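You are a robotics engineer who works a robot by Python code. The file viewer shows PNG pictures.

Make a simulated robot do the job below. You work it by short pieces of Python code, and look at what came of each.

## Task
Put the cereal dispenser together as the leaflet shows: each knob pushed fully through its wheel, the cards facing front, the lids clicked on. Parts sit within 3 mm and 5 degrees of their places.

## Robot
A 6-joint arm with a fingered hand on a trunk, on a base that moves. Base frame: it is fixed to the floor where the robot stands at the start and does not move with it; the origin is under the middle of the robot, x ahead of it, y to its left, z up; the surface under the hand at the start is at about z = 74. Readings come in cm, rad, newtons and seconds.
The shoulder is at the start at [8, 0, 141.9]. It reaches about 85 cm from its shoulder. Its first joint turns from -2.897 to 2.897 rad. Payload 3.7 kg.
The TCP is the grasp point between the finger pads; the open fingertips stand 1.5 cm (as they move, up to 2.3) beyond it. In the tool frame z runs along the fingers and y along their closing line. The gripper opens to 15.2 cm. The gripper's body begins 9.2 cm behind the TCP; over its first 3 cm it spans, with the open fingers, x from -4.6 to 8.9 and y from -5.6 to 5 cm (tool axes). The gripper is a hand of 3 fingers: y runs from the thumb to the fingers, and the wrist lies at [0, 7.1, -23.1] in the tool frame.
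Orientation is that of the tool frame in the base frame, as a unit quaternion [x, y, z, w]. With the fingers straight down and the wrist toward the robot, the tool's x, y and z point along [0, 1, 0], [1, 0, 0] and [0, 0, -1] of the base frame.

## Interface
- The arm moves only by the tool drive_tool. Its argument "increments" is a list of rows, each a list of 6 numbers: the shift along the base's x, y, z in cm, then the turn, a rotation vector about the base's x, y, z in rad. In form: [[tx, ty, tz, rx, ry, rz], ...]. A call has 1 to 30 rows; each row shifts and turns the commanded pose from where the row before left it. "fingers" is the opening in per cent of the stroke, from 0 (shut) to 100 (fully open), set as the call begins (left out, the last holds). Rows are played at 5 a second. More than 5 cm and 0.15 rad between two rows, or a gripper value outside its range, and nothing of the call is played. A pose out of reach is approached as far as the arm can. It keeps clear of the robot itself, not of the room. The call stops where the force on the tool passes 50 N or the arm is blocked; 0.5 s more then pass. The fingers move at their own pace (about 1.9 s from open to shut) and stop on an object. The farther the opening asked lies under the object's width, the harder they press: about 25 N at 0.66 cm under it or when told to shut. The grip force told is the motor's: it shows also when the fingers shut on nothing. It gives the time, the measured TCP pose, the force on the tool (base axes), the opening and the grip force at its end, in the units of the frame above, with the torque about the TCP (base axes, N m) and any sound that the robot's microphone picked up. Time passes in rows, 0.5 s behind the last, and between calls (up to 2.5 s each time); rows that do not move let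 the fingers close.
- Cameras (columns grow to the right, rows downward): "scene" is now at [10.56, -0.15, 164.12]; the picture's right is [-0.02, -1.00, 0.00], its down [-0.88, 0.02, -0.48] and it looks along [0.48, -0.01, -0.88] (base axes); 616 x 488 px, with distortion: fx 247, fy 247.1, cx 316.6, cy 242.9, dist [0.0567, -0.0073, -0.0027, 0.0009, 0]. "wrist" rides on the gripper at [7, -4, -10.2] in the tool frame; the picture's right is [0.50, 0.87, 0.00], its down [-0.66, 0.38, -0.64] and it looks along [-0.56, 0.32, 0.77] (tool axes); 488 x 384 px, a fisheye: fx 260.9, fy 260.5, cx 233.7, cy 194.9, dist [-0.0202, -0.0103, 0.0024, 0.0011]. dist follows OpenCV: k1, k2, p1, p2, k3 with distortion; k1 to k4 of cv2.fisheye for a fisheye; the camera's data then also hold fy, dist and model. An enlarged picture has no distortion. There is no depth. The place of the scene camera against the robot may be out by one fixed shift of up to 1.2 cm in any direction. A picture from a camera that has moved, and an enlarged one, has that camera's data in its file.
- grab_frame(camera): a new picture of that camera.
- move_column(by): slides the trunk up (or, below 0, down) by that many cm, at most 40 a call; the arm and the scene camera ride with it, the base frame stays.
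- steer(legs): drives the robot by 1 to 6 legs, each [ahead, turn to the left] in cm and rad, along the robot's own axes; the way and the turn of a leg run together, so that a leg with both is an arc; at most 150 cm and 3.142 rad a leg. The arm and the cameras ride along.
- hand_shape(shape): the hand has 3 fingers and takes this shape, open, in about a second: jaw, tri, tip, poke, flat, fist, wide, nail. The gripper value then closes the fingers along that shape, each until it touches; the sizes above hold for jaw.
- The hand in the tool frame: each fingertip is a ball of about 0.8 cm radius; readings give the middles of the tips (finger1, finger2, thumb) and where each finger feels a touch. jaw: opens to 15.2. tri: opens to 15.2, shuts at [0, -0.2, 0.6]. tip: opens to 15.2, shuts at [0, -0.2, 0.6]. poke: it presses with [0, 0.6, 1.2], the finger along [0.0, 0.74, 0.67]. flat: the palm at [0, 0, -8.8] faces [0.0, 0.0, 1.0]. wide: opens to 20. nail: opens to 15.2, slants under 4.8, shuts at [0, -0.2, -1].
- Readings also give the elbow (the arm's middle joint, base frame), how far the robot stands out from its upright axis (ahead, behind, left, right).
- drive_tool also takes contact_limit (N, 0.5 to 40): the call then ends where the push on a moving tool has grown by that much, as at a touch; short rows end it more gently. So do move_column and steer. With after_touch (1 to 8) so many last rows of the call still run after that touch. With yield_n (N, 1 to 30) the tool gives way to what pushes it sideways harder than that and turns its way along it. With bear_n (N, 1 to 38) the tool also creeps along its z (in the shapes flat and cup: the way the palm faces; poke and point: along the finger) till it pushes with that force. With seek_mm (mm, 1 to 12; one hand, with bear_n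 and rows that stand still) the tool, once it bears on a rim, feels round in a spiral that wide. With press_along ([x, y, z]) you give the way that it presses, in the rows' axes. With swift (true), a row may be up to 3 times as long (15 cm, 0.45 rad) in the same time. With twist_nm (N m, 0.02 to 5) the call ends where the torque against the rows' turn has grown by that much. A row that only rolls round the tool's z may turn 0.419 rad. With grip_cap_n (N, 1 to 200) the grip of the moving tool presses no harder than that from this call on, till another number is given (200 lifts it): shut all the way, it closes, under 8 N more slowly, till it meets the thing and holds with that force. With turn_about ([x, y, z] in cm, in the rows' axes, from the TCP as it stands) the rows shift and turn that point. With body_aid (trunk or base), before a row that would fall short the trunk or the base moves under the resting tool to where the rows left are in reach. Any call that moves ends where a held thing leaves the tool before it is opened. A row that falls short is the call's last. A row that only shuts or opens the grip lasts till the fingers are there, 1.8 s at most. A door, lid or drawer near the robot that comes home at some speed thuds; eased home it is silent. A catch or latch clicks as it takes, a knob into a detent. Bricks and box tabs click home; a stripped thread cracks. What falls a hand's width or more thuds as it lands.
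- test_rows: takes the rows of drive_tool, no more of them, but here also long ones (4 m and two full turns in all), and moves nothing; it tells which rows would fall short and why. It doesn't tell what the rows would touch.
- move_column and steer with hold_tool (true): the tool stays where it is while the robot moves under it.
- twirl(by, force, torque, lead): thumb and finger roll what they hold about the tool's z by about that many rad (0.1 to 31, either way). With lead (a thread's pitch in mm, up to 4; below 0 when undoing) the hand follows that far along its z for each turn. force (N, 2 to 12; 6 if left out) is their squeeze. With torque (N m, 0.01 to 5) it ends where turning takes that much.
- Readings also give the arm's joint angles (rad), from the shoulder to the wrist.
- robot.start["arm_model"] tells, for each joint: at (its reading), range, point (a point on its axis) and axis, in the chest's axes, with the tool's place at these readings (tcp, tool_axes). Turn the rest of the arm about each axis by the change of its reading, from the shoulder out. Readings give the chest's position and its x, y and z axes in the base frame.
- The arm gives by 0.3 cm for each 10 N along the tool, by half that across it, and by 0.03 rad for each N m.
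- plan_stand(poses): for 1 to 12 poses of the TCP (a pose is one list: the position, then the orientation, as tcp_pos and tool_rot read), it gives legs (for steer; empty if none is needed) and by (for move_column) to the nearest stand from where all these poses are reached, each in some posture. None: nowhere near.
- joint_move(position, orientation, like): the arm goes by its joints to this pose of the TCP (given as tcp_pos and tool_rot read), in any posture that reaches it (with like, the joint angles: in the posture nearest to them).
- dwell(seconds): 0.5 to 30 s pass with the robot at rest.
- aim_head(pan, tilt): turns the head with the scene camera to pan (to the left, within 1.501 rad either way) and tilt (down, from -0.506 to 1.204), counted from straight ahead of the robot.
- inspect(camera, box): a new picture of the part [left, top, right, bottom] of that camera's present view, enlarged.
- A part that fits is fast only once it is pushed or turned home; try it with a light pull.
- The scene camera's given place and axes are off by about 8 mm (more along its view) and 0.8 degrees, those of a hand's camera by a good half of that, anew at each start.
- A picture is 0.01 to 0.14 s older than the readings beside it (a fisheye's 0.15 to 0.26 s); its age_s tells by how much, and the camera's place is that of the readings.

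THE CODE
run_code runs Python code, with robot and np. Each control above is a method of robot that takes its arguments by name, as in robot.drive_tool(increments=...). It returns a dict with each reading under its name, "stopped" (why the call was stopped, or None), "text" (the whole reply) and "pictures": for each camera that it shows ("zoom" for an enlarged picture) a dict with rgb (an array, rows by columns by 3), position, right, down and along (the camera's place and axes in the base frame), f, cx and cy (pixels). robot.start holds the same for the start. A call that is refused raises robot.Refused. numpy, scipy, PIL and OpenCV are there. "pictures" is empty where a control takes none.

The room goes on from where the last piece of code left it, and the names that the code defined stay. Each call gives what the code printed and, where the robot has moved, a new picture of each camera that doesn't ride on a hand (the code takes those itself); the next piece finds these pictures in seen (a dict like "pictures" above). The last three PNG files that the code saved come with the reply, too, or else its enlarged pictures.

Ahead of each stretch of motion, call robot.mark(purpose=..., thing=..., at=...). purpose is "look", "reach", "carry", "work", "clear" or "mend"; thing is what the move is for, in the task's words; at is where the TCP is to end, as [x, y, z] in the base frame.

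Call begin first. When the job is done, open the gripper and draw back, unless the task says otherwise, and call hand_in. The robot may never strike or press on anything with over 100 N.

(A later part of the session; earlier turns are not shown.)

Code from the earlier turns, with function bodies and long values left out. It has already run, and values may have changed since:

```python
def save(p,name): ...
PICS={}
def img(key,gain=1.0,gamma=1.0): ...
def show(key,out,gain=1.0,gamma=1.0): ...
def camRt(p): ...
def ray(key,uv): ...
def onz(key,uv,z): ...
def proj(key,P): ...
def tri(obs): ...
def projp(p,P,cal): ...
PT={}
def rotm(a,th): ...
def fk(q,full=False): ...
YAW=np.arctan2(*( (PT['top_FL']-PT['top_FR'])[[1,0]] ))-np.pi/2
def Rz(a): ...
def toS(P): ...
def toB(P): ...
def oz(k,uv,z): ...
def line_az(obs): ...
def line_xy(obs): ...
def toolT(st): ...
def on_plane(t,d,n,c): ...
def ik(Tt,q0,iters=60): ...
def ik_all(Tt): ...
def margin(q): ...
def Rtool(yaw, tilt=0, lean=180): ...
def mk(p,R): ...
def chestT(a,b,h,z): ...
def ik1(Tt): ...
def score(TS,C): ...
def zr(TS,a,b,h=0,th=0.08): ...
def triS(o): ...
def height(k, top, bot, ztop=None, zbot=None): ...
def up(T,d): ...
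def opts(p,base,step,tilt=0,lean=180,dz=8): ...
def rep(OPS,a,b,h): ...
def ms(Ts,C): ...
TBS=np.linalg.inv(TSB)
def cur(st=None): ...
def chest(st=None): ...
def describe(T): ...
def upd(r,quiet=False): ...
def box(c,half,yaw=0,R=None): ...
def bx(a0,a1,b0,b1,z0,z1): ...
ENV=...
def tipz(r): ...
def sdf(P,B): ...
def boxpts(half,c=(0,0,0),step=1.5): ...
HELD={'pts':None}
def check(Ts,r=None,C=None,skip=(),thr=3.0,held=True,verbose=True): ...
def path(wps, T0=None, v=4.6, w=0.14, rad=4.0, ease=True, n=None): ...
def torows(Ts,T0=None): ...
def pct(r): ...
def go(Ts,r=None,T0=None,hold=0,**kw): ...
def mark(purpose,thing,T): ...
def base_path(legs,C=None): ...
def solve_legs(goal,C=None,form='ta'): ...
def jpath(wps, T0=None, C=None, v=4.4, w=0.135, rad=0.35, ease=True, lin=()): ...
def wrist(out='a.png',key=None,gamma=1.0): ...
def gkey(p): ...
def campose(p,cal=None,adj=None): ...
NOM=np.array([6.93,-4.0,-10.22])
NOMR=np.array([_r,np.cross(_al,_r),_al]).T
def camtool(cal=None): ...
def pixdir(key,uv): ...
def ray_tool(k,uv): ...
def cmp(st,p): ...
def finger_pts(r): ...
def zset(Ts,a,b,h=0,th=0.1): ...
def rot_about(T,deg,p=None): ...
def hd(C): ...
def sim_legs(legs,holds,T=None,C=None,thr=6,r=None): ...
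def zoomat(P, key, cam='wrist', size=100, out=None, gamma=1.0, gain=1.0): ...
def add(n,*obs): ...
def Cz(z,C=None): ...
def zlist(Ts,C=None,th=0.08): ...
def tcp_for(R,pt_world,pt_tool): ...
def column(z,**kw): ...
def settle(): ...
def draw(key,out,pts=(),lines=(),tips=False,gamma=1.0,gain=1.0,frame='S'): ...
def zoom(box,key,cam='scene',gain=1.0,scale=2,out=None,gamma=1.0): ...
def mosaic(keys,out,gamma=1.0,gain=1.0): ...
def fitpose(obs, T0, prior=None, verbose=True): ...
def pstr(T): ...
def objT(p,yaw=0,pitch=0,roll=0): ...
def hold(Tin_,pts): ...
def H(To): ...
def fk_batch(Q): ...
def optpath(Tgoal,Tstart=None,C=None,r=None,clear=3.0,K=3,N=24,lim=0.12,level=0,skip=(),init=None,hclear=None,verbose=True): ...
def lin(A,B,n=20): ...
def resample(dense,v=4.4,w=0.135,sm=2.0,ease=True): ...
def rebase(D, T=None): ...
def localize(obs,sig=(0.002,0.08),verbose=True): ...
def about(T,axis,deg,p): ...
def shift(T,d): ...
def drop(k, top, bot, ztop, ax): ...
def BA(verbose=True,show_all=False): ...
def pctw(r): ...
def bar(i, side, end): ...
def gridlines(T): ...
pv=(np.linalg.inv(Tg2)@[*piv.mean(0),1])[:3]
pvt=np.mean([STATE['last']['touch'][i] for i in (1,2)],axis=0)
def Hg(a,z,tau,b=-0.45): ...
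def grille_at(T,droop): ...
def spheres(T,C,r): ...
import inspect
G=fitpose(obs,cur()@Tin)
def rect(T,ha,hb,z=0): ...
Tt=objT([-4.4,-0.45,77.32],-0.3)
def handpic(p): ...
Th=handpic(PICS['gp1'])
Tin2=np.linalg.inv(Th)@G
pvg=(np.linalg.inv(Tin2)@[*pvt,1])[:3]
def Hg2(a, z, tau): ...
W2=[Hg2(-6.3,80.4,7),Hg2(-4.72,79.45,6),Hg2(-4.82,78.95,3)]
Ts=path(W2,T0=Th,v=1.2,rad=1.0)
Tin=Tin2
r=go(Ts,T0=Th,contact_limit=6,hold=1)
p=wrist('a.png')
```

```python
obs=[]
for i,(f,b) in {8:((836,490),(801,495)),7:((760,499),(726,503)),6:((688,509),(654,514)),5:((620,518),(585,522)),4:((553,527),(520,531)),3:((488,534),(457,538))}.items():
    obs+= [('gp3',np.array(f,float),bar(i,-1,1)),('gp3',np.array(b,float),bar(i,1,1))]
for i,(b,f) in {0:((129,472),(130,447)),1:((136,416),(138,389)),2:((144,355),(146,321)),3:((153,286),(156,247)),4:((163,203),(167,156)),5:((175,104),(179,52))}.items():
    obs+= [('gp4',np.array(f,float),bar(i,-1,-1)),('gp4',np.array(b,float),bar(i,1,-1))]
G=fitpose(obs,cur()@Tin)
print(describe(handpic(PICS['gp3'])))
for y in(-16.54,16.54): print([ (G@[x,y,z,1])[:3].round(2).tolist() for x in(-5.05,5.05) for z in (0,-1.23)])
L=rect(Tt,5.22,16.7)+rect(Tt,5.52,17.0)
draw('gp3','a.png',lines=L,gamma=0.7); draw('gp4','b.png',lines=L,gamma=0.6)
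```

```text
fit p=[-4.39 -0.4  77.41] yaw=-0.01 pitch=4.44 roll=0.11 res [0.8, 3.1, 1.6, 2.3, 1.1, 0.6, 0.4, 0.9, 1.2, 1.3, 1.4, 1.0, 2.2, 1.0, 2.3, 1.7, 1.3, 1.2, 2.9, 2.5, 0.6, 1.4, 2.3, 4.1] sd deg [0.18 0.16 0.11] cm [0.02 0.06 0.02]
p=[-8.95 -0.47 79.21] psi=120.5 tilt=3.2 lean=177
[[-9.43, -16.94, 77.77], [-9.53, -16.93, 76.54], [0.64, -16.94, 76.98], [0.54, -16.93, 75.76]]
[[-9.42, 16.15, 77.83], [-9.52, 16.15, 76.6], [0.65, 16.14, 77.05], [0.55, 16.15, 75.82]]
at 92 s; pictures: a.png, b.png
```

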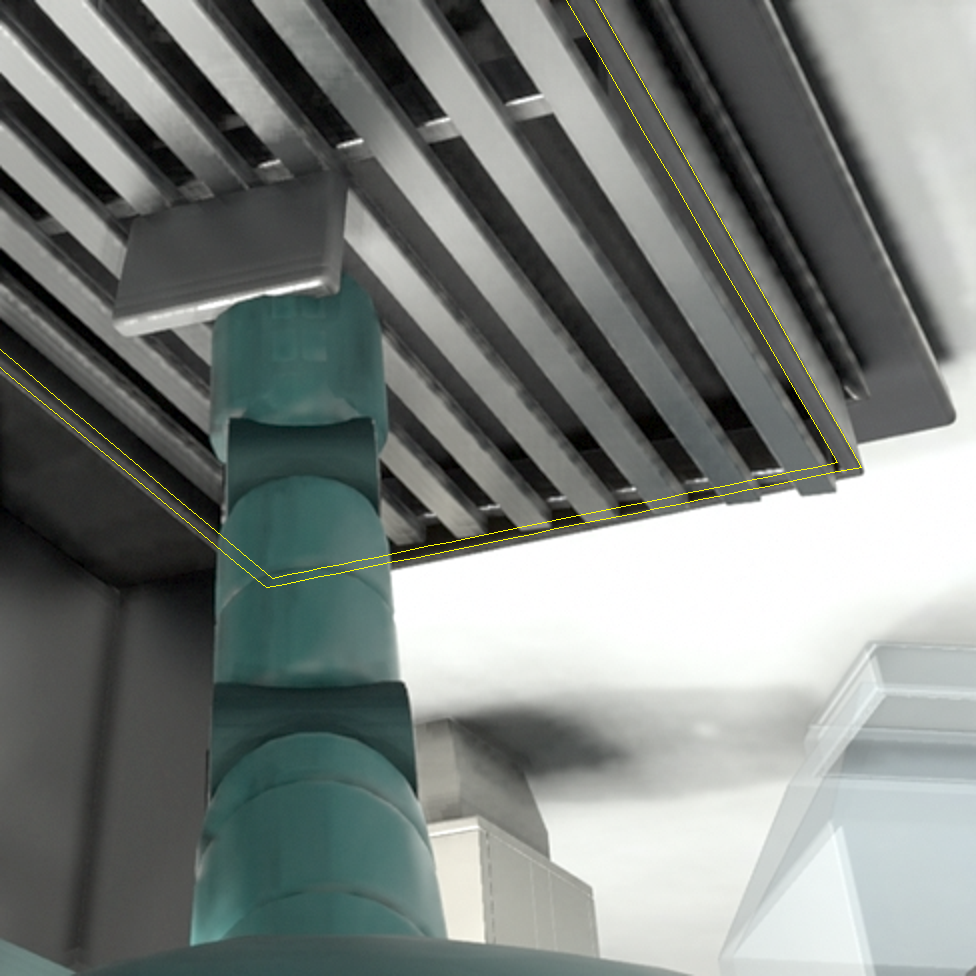

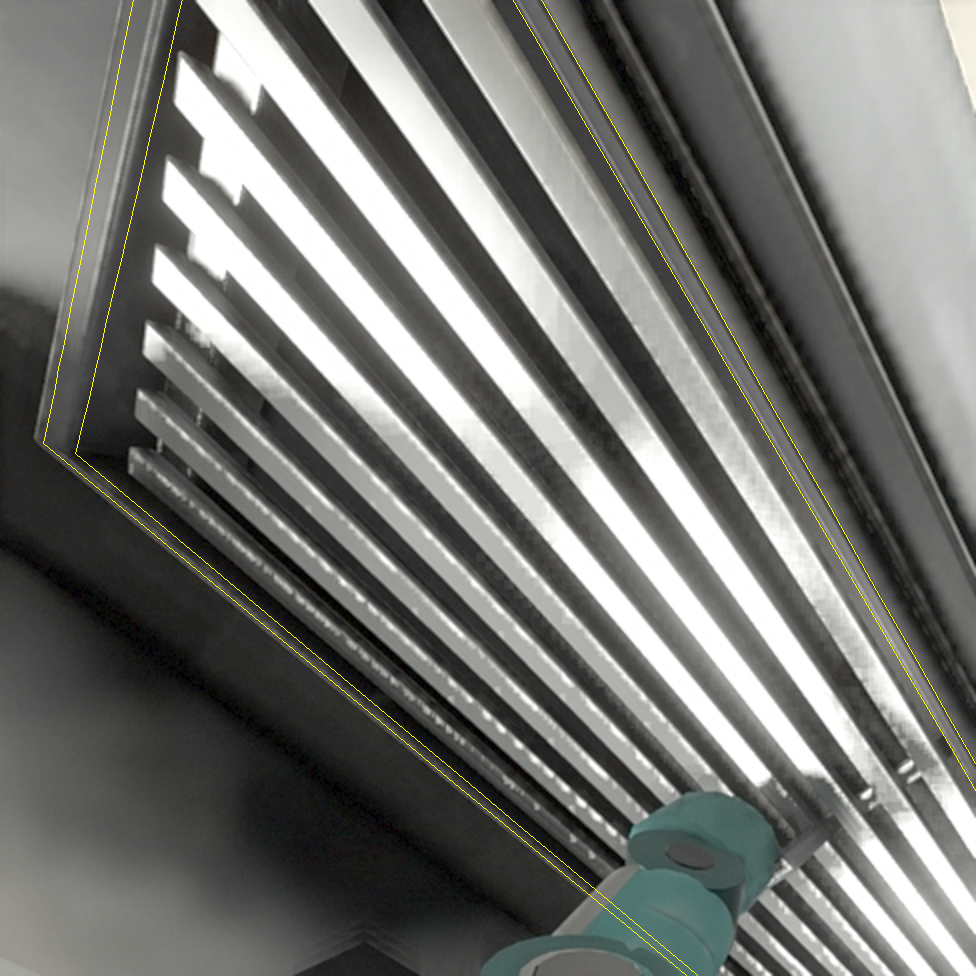

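```python
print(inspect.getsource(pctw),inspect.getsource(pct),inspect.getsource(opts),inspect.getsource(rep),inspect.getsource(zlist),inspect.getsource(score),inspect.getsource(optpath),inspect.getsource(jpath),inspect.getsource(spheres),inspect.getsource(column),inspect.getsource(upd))
print({k:(v[0].round(1).tolist(),v[1].round(1).tolist()) for k,v in ENV.items()})
print(sorted(PT.keys()))
```

```text
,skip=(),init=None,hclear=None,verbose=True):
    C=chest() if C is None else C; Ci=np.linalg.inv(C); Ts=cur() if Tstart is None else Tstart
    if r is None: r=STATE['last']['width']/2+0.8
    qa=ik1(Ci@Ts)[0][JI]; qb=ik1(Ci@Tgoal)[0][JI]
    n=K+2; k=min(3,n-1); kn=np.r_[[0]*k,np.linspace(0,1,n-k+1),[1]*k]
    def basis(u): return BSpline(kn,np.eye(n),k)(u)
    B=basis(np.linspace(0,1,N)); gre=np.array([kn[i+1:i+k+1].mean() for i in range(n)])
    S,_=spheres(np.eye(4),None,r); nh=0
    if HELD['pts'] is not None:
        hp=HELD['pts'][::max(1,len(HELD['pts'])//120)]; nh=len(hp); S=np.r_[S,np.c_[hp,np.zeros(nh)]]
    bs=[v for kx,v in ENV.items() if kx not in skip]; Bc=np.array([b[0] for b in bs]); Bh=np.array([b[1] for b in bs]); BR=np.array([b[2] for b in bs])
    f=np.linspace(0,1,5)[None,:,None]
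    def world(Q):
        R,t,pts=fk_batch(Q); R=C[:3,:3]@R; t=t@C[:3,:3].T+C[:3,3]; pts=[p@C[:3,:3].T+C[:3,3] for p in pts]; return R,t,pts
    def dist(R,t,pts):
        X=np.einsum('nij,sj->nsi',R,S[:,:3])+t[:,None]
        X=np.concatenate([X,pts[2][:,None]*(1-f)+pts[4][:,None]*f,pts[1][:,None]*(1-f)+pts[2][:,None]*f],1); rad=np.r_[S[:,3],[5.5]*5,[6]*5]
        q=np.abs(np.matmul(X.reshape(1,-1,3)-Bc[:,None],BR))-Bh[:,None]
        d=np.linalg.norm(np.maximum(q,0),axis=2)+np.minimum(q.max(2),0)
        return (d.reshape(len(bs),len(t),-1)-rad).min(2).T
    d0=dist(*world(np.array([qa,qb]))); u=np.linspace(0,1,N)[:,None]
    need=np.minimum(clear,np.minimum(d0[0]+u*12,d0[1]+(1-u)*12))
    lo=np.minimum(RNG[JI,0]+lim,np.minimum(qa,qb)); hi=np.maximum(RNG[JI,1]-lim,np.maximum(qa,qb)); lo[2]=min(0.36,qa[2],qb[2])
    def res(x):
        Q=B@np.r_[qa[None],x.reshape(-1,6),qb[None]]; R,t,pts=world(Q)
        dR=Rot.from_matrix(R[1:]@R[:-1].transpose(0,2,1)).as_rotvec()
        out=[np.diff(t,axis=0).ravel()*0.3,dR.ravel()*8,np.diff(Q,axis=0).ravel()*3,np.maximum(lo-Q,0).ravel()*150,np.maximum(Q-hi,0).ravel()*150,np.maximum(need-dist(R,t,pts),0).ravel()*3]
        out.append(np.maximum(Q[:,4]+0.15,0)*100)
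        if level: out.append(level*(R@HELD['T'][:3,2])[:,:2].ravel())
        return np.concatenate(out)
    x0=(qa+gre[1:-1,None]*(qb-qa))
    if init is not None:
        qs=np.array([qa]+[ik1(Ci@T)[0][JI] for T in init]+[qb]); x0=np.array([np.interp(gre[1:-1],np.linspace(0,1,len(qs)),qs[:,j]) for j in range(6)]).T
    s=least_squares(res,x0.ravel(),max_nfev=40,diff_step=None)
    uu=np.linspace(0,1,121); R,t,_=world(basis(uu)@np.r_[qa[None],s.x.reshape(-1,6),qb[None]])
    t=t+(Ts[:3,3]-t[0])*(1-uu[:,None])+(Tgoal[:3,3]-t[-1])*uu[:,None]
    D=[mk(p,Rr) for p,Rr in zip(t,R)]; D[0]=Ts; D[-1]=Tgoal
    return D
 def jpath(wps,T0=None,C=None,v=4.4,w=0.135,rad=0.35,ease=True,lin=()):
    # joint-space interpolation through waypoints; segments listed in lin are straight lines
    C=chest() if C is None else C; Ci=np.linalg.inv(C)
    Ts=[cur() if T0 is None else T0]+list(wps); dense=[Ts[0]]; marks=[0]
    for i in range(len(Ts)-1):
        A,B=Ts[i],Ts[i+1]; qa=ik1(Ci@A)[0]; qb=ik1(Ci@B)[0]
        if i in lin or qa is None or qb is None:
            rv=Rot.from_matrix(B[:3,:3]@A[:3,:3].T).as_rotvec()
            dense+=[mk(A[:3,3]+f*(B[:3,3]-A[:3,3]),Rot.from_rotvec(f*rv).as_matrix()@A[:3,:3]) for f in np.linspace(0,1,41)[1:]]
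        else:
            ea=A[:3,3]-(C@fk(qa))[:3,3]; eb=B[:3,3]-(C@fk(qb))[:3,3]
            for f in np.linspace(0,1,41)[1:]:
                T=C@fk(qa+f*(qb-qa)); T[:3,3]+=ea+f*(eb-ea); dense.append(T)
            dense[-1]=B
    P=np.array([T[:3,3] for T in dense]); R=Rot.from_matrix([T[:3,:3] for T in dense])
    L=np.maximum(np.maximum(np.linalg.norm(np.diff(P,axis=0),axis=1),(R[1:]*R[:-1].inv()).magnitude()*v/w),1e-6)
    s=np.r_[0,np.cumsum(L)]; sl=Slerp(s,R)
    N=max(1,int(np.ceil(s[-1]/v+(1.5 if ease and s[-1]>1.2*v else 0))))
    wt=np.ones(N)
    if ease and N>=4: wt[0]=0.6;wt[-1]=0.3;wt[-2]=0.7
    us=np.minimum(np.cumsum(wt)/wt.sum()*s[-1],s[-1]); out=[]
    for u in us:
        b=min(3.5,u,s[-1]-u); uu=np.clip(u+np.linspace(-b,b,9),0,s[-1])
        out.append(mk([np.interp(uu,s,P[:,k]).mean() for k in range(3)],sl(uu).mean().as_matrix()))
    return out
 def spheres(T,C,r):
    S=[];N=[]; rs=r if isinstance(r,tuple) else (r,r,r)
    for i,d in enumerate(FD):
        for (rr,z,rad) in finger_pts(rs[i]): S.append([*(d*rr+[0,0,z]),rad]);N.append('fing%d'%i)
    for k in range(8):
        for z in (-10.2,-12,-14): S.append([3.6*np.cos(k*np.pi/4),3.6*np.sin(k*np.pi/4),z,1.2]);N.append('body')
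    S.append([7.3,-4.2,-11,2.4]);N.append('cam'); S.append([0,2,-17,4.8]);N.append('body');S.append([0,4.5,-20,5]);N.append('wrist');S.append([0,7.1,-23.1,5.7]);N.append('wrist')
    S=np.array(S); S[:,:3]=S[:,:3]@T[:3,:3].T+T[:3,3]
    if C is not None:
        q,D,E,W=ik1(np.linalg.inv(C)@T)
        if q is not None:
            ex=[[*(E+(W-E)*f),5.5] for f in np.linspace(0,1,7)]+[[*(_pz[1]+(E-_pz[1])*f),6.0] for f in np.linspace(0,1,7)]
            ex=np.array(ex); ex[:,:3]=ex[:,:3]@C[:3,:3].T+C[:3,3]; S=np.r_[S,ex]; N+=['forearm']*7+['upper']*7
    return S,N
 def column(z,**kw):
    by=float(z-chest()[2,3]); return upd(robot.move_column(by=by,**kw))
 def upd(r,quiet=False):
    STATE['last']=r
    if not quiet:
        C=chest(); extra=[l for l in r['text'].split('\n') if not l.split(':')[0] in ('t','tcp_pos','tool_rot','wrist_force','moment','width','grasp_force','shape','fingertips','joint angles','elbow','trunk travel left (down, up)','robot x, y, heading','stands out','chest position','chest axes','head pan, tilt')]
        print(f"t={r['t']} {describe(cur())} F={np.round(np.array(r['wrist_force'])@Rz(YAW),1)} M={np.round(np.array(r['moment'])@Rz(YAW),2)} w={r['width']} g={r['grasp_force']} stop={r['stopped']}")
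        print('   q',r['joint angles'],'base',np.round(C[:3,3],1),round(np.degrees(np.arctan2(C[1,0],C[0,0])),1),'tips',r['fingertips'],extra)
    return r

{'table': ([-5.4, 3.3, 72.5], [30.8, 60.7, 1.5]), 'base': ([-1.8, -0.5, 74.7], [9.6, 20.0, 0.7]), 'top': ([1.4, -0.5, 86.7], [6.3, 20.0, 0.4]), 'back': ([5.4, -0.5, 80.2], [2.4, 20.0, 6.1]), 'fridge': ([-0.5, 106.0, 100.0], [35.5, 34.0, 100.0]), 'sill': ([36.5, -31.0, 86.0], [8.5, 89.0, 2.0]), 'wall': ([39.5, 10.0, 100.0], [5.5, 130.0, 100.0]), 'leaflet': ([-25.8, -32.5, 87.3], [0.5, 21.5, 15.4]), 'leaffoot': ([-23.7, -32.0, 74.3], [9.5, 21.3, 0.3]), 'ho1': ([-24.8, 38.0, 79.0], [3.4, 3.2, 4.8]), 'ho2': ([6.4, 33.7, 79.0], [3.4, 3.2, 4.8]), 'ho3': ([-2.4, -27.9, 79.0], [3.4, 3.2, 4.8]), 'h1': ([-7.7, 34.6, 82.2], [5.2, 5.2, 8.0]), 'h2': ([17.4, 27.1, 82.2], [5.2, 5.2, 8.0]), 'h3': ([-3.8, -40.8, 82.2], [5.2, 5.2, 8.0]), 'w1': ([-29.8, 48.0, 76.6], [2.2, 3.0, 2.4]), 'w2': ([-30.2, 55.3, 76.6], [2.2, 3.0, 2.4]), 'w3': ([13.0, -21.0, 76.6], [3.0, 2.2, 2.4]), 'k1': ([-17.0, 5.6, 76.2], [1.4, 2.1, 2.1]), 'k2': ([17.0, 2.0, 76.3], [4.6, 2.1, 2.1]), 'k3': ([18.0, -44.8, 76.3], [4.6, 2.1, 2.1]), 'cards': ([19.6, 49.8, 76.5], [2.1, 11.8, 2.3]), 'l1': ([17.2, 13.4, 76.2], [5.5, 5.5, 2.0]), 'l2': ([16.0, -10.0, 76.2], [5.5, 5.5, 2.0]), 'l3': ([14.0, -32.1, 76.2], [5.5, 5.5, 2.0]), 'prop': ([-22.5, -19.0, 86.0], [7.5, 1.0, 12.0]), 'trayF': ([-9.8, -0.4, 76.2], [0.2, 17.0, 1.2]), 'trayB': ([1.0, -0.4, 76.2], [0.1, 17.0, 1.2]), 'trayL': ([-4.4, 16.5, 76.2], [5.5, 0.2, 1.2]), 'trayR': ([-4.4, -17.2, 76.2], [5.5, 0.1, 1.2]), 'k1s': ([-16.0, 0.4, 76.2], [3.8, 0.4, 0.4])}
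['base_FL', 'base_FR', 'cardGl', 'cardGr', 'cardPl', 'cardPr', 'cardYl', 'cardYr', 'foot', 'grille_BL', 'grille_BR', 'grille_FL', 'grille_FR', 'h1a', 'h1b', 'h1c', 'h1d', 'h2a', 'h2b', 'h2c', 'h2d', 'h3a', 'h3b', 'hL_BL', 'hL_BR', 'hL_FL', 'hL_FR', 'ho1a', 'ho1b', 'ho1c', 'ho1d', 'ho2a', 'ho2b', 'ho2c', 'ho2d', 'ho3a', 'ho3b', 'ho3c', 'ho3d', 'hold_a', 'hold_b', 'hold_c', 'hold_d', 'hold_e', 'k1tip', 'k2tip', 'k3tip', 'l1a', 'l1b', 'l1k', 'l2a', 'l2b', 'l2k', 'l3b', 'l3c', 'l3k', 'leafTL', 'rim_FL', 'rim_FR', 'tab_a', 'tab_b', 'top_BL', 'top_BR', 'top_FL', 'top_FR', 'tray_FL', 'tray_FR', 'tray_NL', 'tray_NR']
at 92 s; pictures: none, as the robot has not moved
```

```python
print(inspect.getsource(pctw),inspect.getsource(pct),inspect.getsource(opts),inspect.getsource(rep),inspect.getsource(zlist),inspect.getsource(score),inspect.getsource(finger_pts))
HELD['pts']=None
ENV['tabL']=bx(-5.9,-2.9,6.3,6.6,76.8,78.65); ENV['tabR']=bx(-5.9,-2.9,-7.5,-7.2,76.8,78.65)
T0=cur()
W=[shift(T0,[-2,0,1.5]),mk([-14,2,83.5],Rtool(122,3)),mk([-17,8,87.5],Rtool(126,2))]
Ts=[T0,T0]+path(W,v=3.5,rad=2)
res=check(Ts,r=8.5)
print([ (np.linalg.inv(G)@cur()@[*t,1])[:3].round(2) for t in ([-6.65,3.61,0.46],[-0.19,-7.47,0.47])])
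```

```text
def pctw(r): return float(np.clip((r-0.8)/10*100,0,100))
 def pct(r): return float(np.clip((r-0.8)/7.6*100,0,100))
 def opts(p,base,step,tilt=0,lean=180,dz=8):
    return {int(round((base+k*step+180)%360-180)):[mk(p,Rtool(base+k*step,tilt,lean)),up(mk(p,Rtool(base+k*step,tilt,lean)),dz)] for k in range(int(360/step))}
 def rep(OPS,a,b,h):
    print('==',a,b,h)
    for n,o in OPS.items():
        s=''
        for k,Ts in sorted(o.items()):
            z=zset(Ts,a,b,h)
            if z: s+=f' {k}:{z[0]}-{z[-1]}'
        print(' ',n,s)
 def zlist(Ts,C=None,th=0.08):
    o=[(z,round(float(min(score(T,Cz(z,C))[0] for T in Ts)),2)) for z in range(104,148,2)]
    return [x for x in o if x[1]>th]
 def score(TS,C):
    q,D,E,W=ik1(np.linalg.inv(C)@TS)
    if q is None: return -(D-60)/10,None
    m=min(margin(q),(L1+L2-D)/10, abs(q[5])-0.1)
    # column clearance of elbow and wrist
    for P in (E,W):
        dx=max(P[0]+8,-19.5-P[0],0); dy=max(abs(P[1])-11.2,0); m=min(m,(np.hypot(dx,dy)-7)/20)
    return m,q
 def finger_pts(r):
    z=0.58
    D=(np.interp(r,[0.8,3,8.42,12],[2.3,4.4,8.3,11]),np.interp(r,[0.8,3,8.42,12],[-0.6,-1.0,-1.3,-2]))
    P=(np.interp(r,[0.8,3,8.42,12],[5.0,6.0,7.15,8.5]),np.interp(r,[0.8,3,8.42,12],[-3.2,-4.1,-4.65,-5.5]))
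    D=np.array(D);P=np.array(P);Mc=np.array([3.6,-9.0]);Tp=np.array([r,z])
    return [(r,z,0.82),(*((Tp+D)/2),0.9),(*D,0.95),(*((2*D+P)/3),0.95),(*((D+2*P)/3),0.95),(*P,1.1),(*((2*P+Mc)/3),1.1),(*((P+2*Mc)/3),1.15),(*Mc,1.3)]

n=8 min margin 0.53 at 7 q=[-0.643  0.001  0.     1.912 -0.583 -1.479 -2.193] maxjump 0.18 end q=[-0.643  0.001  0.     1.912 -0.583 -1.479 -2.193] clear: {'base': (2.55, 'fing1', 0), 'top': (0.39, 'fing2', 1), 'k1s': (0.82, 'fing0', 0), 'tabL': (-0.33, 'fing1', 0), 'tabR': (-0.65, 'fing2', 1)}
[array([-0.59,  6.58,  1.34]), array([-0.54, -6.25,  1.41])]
at 92 s; pictures: none, as the robot has not moved
```

```python
pct=pctw
ENV['tabL']=bx(-5.9,-2.9,5.65,5.97,76.8,78.65); ENV['tabR']=bx(-5.9,-2.9,-6.87,-6.55,76.8,78.65)
W=[shift(T0,[-2.5,0,1.5]),mk([-14,2,83.5],Rtool(122,3)),mk([-17,8,87.5],Rtool(126,2))]
Ts=[T0,T0,shift(T0,[-0.7,0,0.3])]; Ts+=path(W,T0=Ts[-1],v=3.5,rad=2)
res=check(Ts,r=8.8)
if res[2].get(('top','r'),(1,))[0]>0.15:
    mark('clear','grille',Ts[-1])
    r=go(Ts,r=8.8,hold=2)
    p=wrist('a.png')
    zoomat([-4.4,-0.45,76.85],'gp5','scene',size=110,out='b.png')
```

```text
n=9 min margin 0.53 at 8 q=[-0.643  0.001  0.     1.912 -0.583 -1.479 -2.193] maxjump 0.17 end q=[-0.643  0.001  0.     1.912 -0.583 -1.479 -2.193] clear: {'base': (2.56, 'fing1', 1), 'top': (0.33, 'fing2', 0), 'k1s': (0.98, 'fing0', 0), 'tabL': (0.56, 'fing1', 0), 'tabR': (0.21, 'fing2', 1)}
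t=99.1 p=[-16.84   7.93  87.52] psi=126.2 tilt=2.2 lean=-172 F=[-0.4 -0.2  0.1] M=[-0.01 -0.02  0.01] w=15.97 g=0.1 stop=None
   q [-0.635, 0.002, 0.0, 1.908, -0.572, -1.47, -2.197] base [-58.   15.9 139. ] -32.7 tips [[7.62, 4.47, 0.43], [-7.71, 4.37, 0.46], [0.02, -8.74, 0.36]] ['mean force: [-0.19, 0.32, 0.19]', "joints allow a turn about the tool's z of: [0.873, -0.698]", 'stops so far: 1']
at 99 s; pictures: scene, a.png, b.png
```

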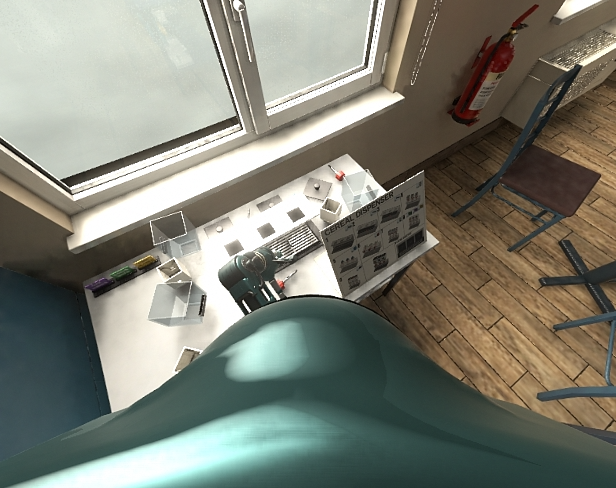

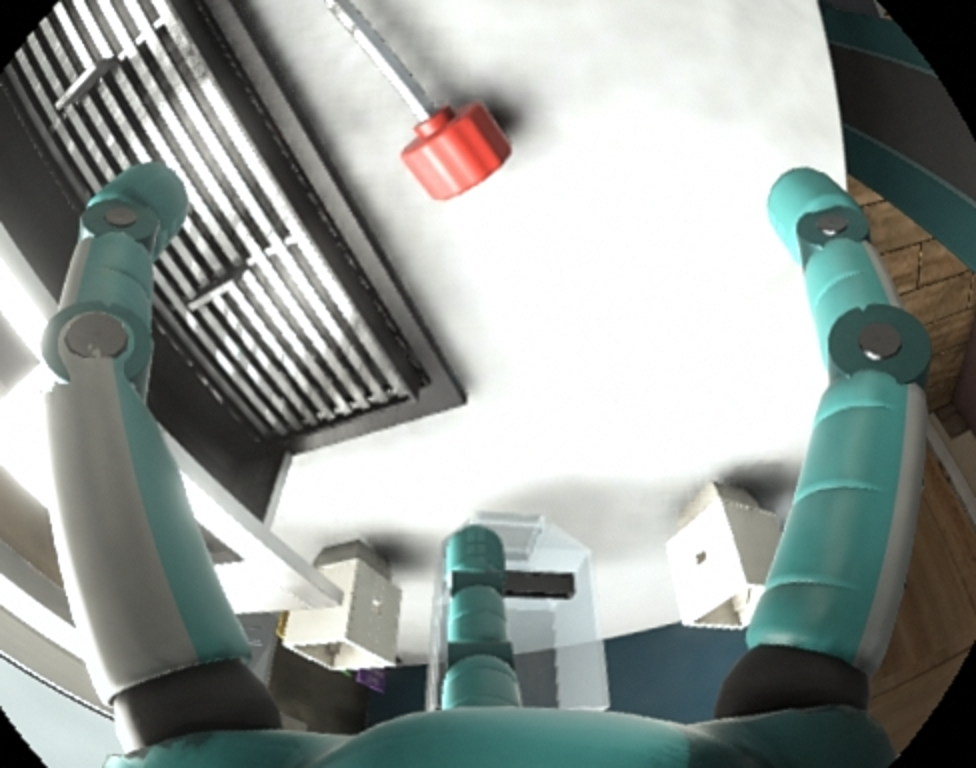

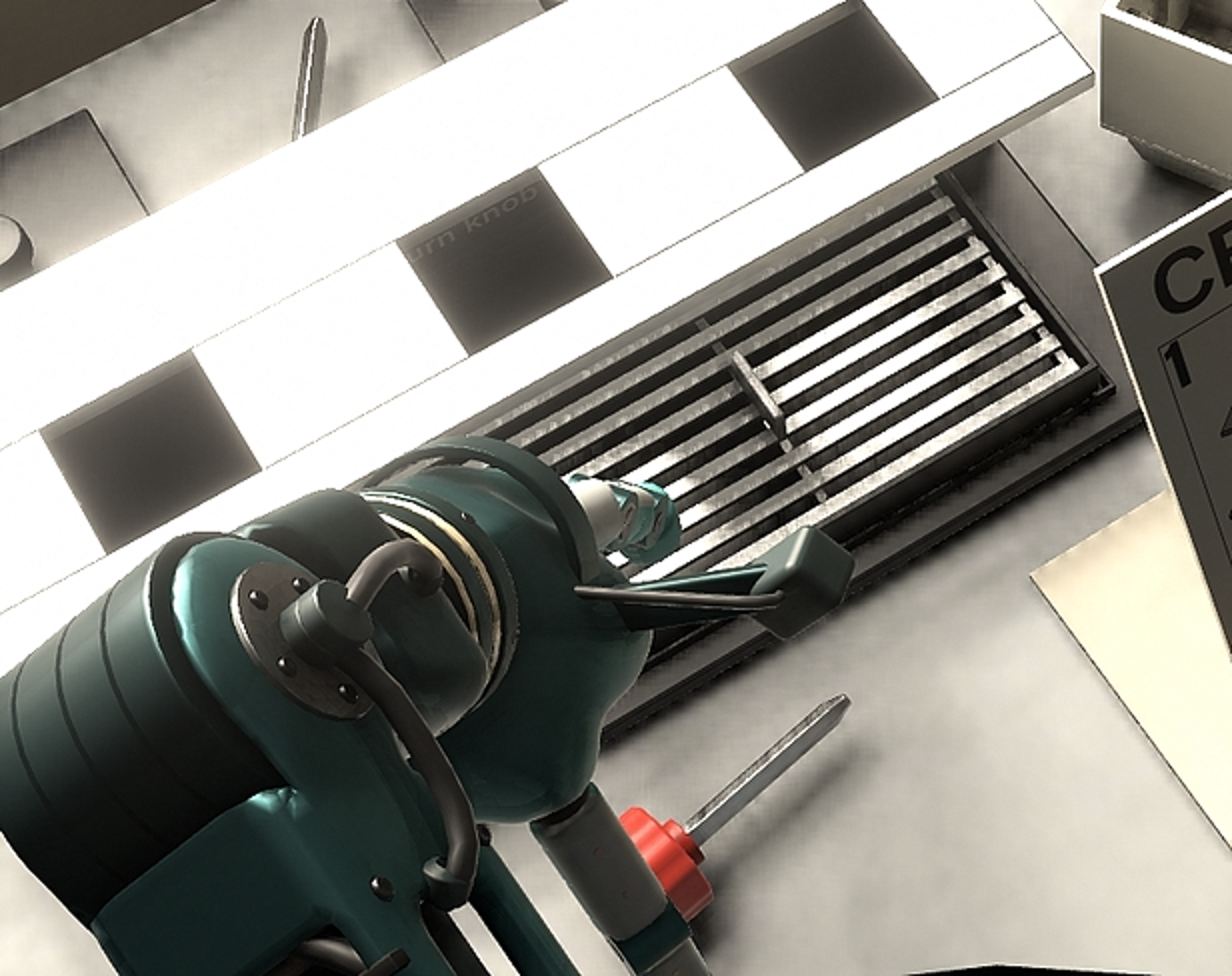

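```python
zoom([120,150,240,245],'gs1','wrist',gamma=0.7)
Gs=objT([-4.4,-0.45,76.85],-0.29)
draw('gs1','a.png',lines=[(*l,(255,0,0)) for l in gridlines(Gs)][::3]+rect(Tt,5.22,16.7)+rect(Tt,5.52,17.0),gamma=0.7)
zoom([320,230,410,325],'ho1w','wrist',out='b.png',gamma=1.6)
zoom([130,260,215,345],'ho2w','wrist',out='c.png',gamma=1.3)
```

```text
at 99 s; pictures: a.png, b.png, c.png
```

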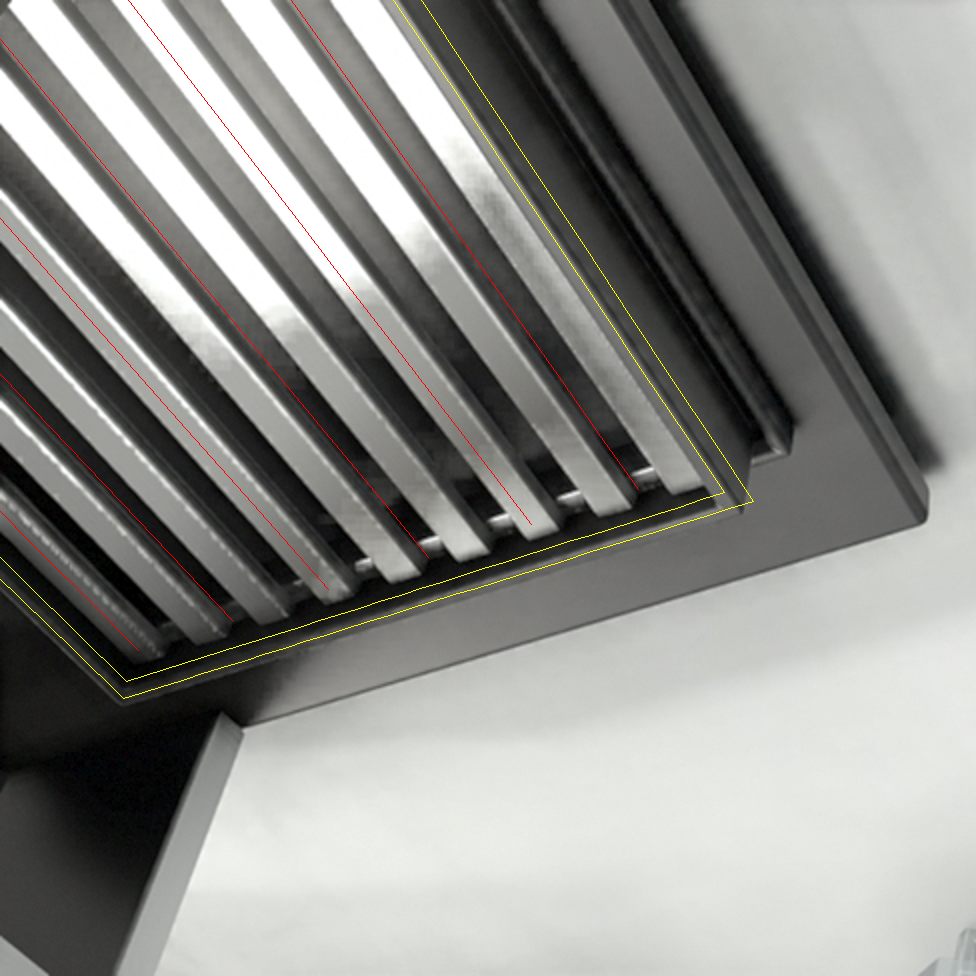

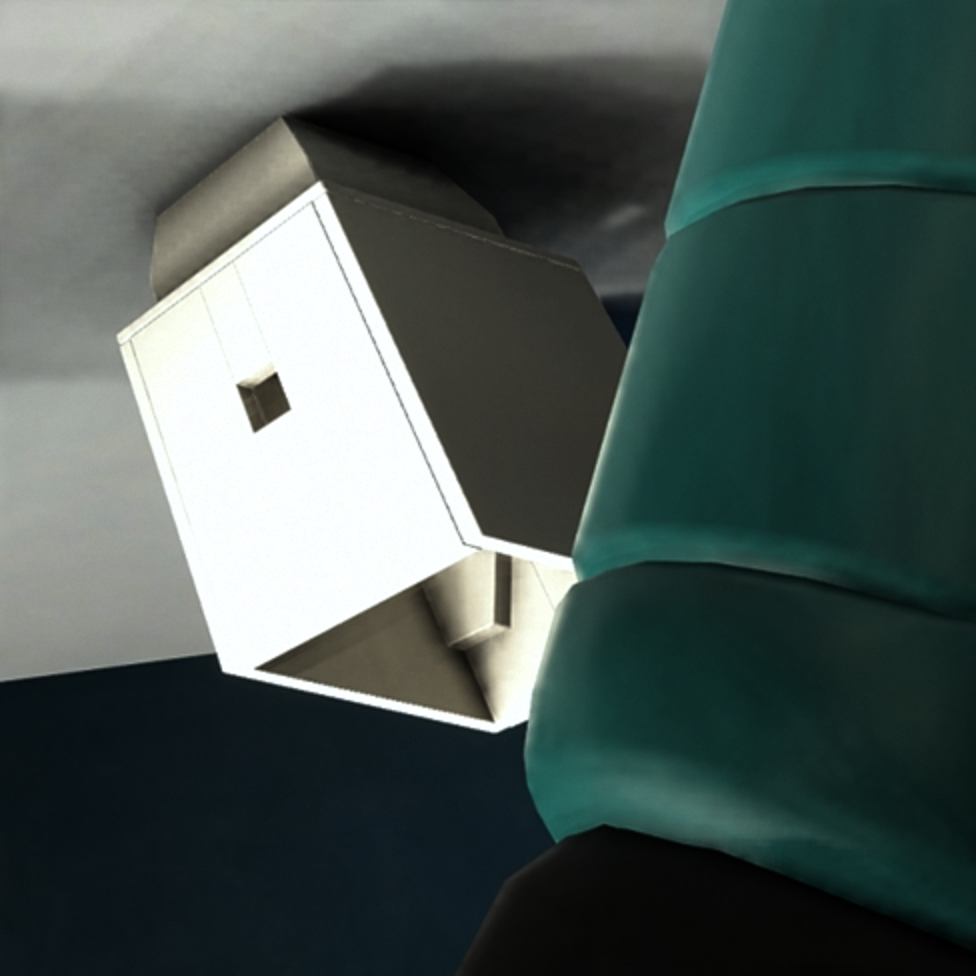

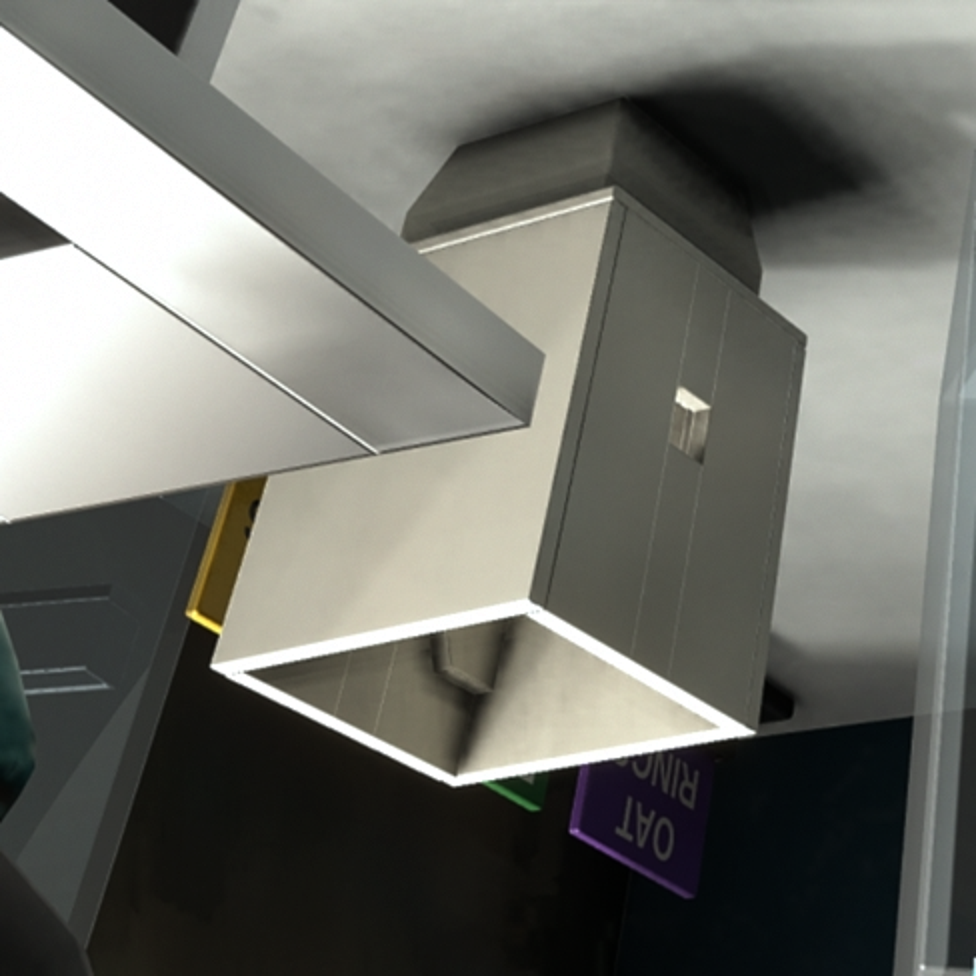

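```python
ENV['grille']=bx(-9.6,0.8,-17,16.2,75.6,76.9)
zoomat([-24.8,38,80],'ho1s','scene',size=45,out='a.png',gamma=0.9)
zoomat([6.2,33.6,80],'ho2s','scene',size=40,out='b.png',gamma=0.9)
zoomat([-2.5,-27.8,80],'ho3s','scene',size=40,out='c.png',gamma=0.9)
for n in ['ho1','ho2','ho3']: print(n,[toS(PT[n+c]).round(2).tolist() for c in 'abcd'])
```

```text
ho1 [[-24.96, 42.58, 84.18], [-20.27, 37.68, 84.17], [-24.94, 33.32, 84.18], [-29.55, 38.2, 84.17]]
ho2 [[2.47, 36.4, 84.18], [3.03, 30.14, 84.17], [9.64, 30.67, 84.17], [9.15, 36.95, 84.17]]
ho3 [[-1.4, -23.34, 84.17], [1.82, -28.88, 84.18], [-4.12, -32.15, 84.17], [-7.16, -26.68, 84.18]]
at 99 s; pictures: a.png, b.png, c.png
```

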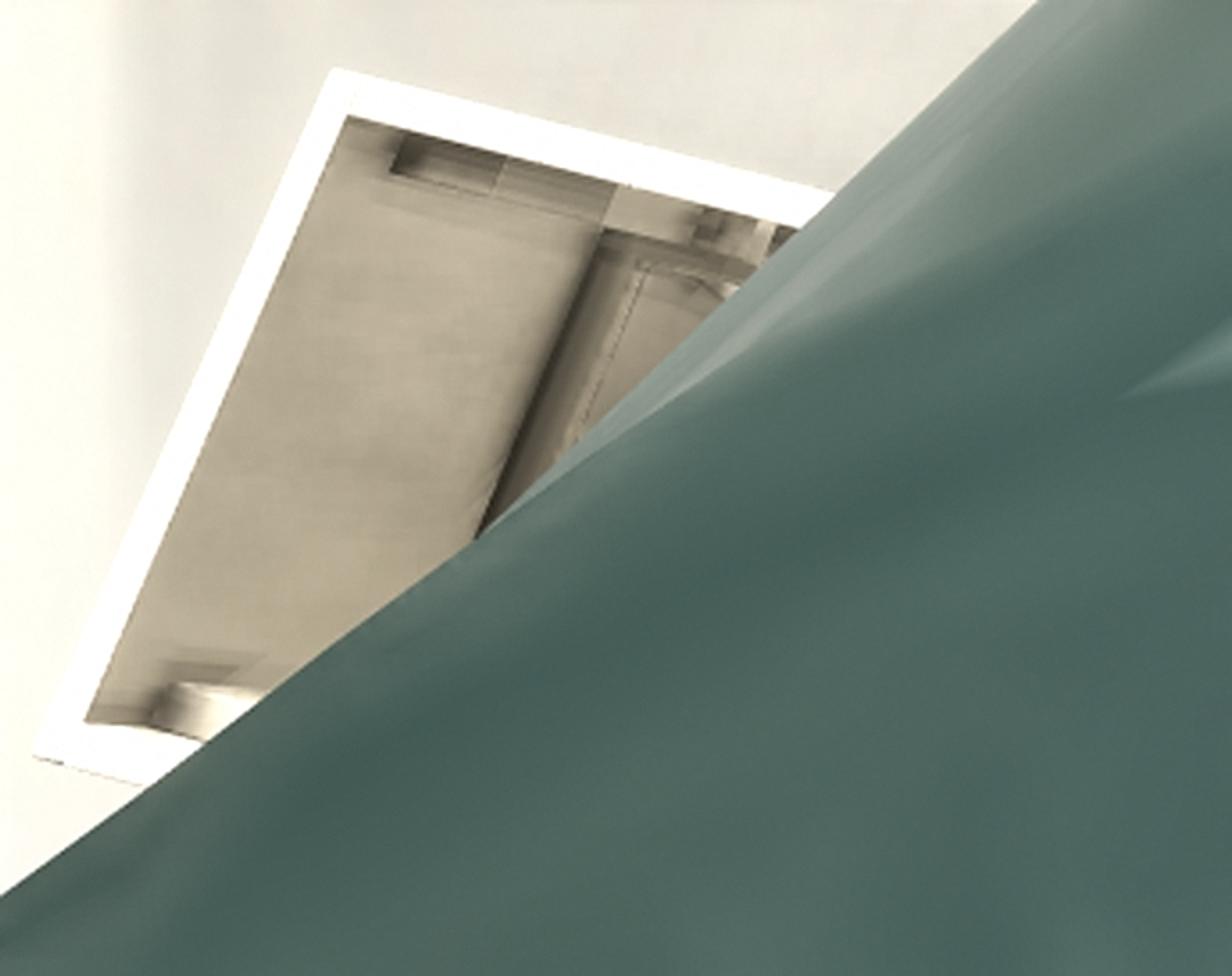

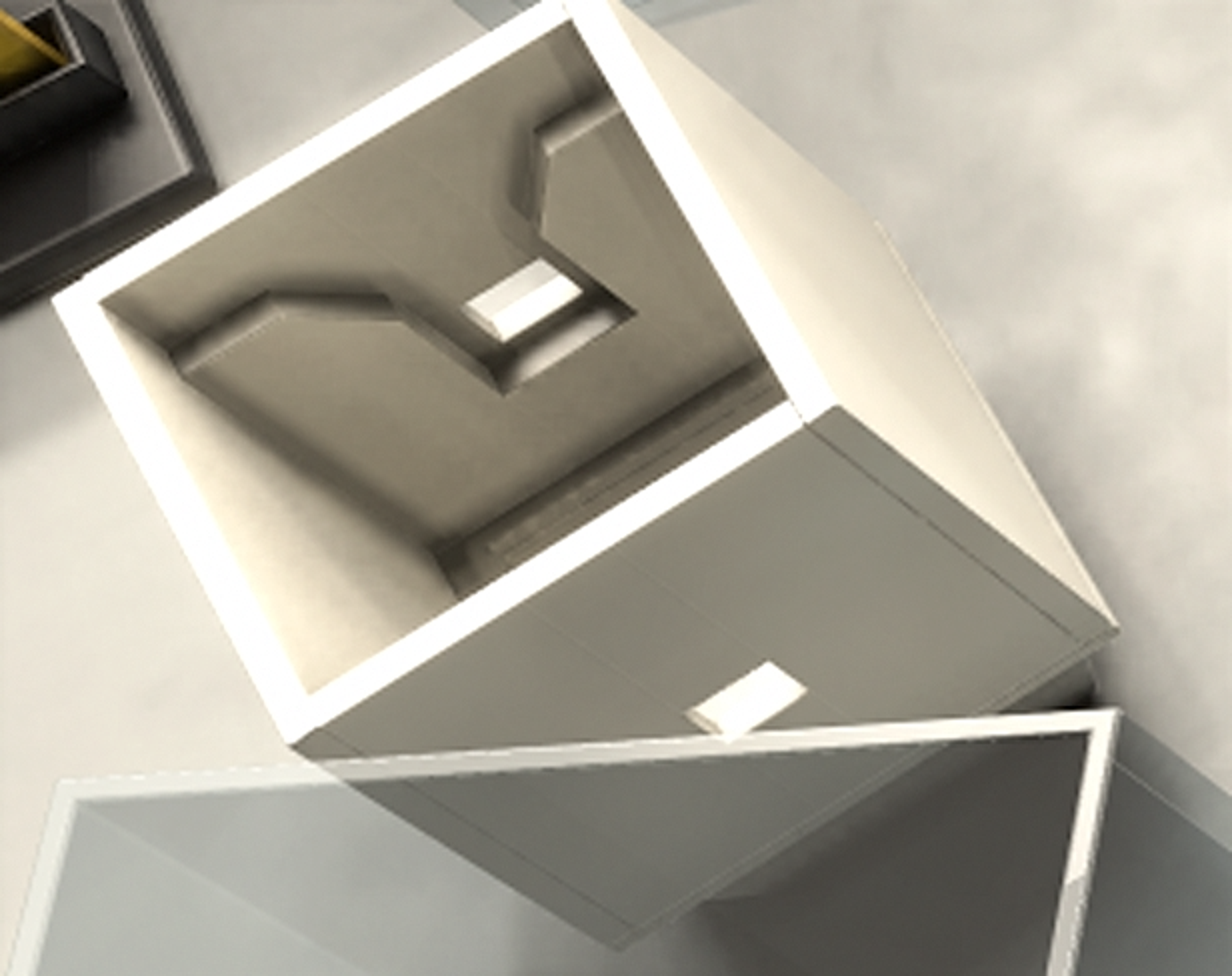

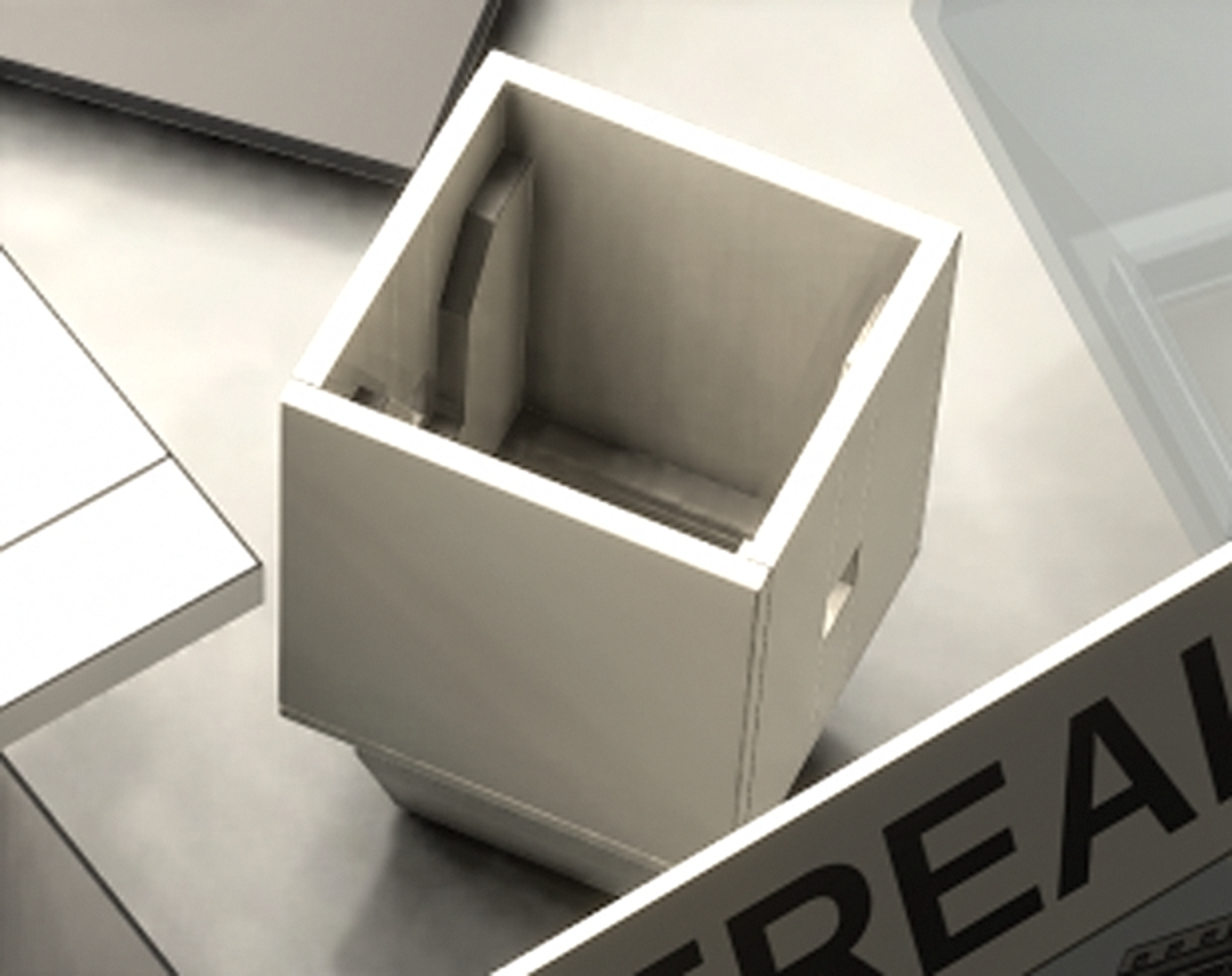

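```python
def rayS(k,uv):
    A=oz(k,uv,0.); t=toS(campose(PICS[k])[1]); d=np.array(A)-t; d/=np.linalg.norm(d)
    R,_=campose(PICS[k])
    if (Rz(YAW)@d)@R[:,2]<0: d=-d
    return t,d
def onpl(k,uv,T,ax,val):
    t,d=rayS(k,uv); Ti=np.linalg.inv(T); t=(Ti@[*t,1])[:3]; d=Ti[:3,:3]@d
    return (t+d*(val-t[ax])/d[ax]).round(2)
HX,HY,HB=3.34,3.145,7.2
def O(k,*a): return [(k,np.array(uv,float),m) for uv,m in a]
up_=[0.003,0.003,1,30,30,0.05]
obs=O('ho2w',((531,599),[-HX,-HY,0]),((757,734),[-HX,HY,0]),((211,667),[HX,-HY,0]),((454,786),[HX,HY,0]),((614,187),[-HX,-HY,-HB]),((806,335),[-HX,HY,-HB]))
obs+=O('ho2s',((53,299),[HX,HY,0]),((291,745),[-HX,HY,0]),((836,405),[-HX,-HY,0]),((1120,632),[-HX,-HY,-HB]),((620,952),[-HX,HY,-HB]))
HO={}
HO[2]=fitpose(obs,objT([6.1,33.6,84.18],5),prior=up_)
obs=O('ho1w',((483,534),[-HX,HY,0]),((223,672),[-HX,-HY,0]),((497,732),[HX,-HY,0]),((321,180),[-HX,HY,-HB]),((117,337),[-HX,-HY,-HB]),((582,264),[HX,HY,-HB]))
obs+=O('ho1s',((333,67),[HX,-HY,0]),((32,757),[-HX,-HY,0]))
for P in [(333,67),(32,757)]: print(oz('ho1s',P,84.18))
obs=obs[:6]+O('ho1s',((333,67),[-HX,-HY,0]),((32,757),[HX,-HY,0]))
for P in [(483,534),(223,672),(497,732)]: print(oz('ho1w',P,84.18))
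obs3=O('ho3s',((492,50),[HX,HY,0]),((962,232),[-HX,HY,0]),((760,592),[-HX,-HY,0]),((281,400),[HX,-HY,0]))
for o in obs3: print(oz('ho3s',o[1],84.18))
```

```text
fit p=[ 6.24 33.82 84.14] yaw=4.67 pitch=-0.16 roll=0.19 res [2.3, 2.5, 5.3, 2.4, 2.8, 0.8, 2.0, 3.3, 2.2, 0.9, 1.5] sd deg [0.1  0.11 0.14] cm [0.02 0.01 0.02]
[-20.096  37.945  84.18 ]
[-24.8    42.866  84.18 ]
[-24.842  33.578  84.18 ]
[-20.185  37.986  84.18 ]
[-24.907  42.93   84.18 ]
[  1.917 -28.59   84.18 ]
[ -3.996 -31.902  84.18 ]
[ -7.115 -26.374  84.18 ]
[ -1.217 -23.066  84.18 ]
at 99 s; pictures: none, as the robot has not moved
```

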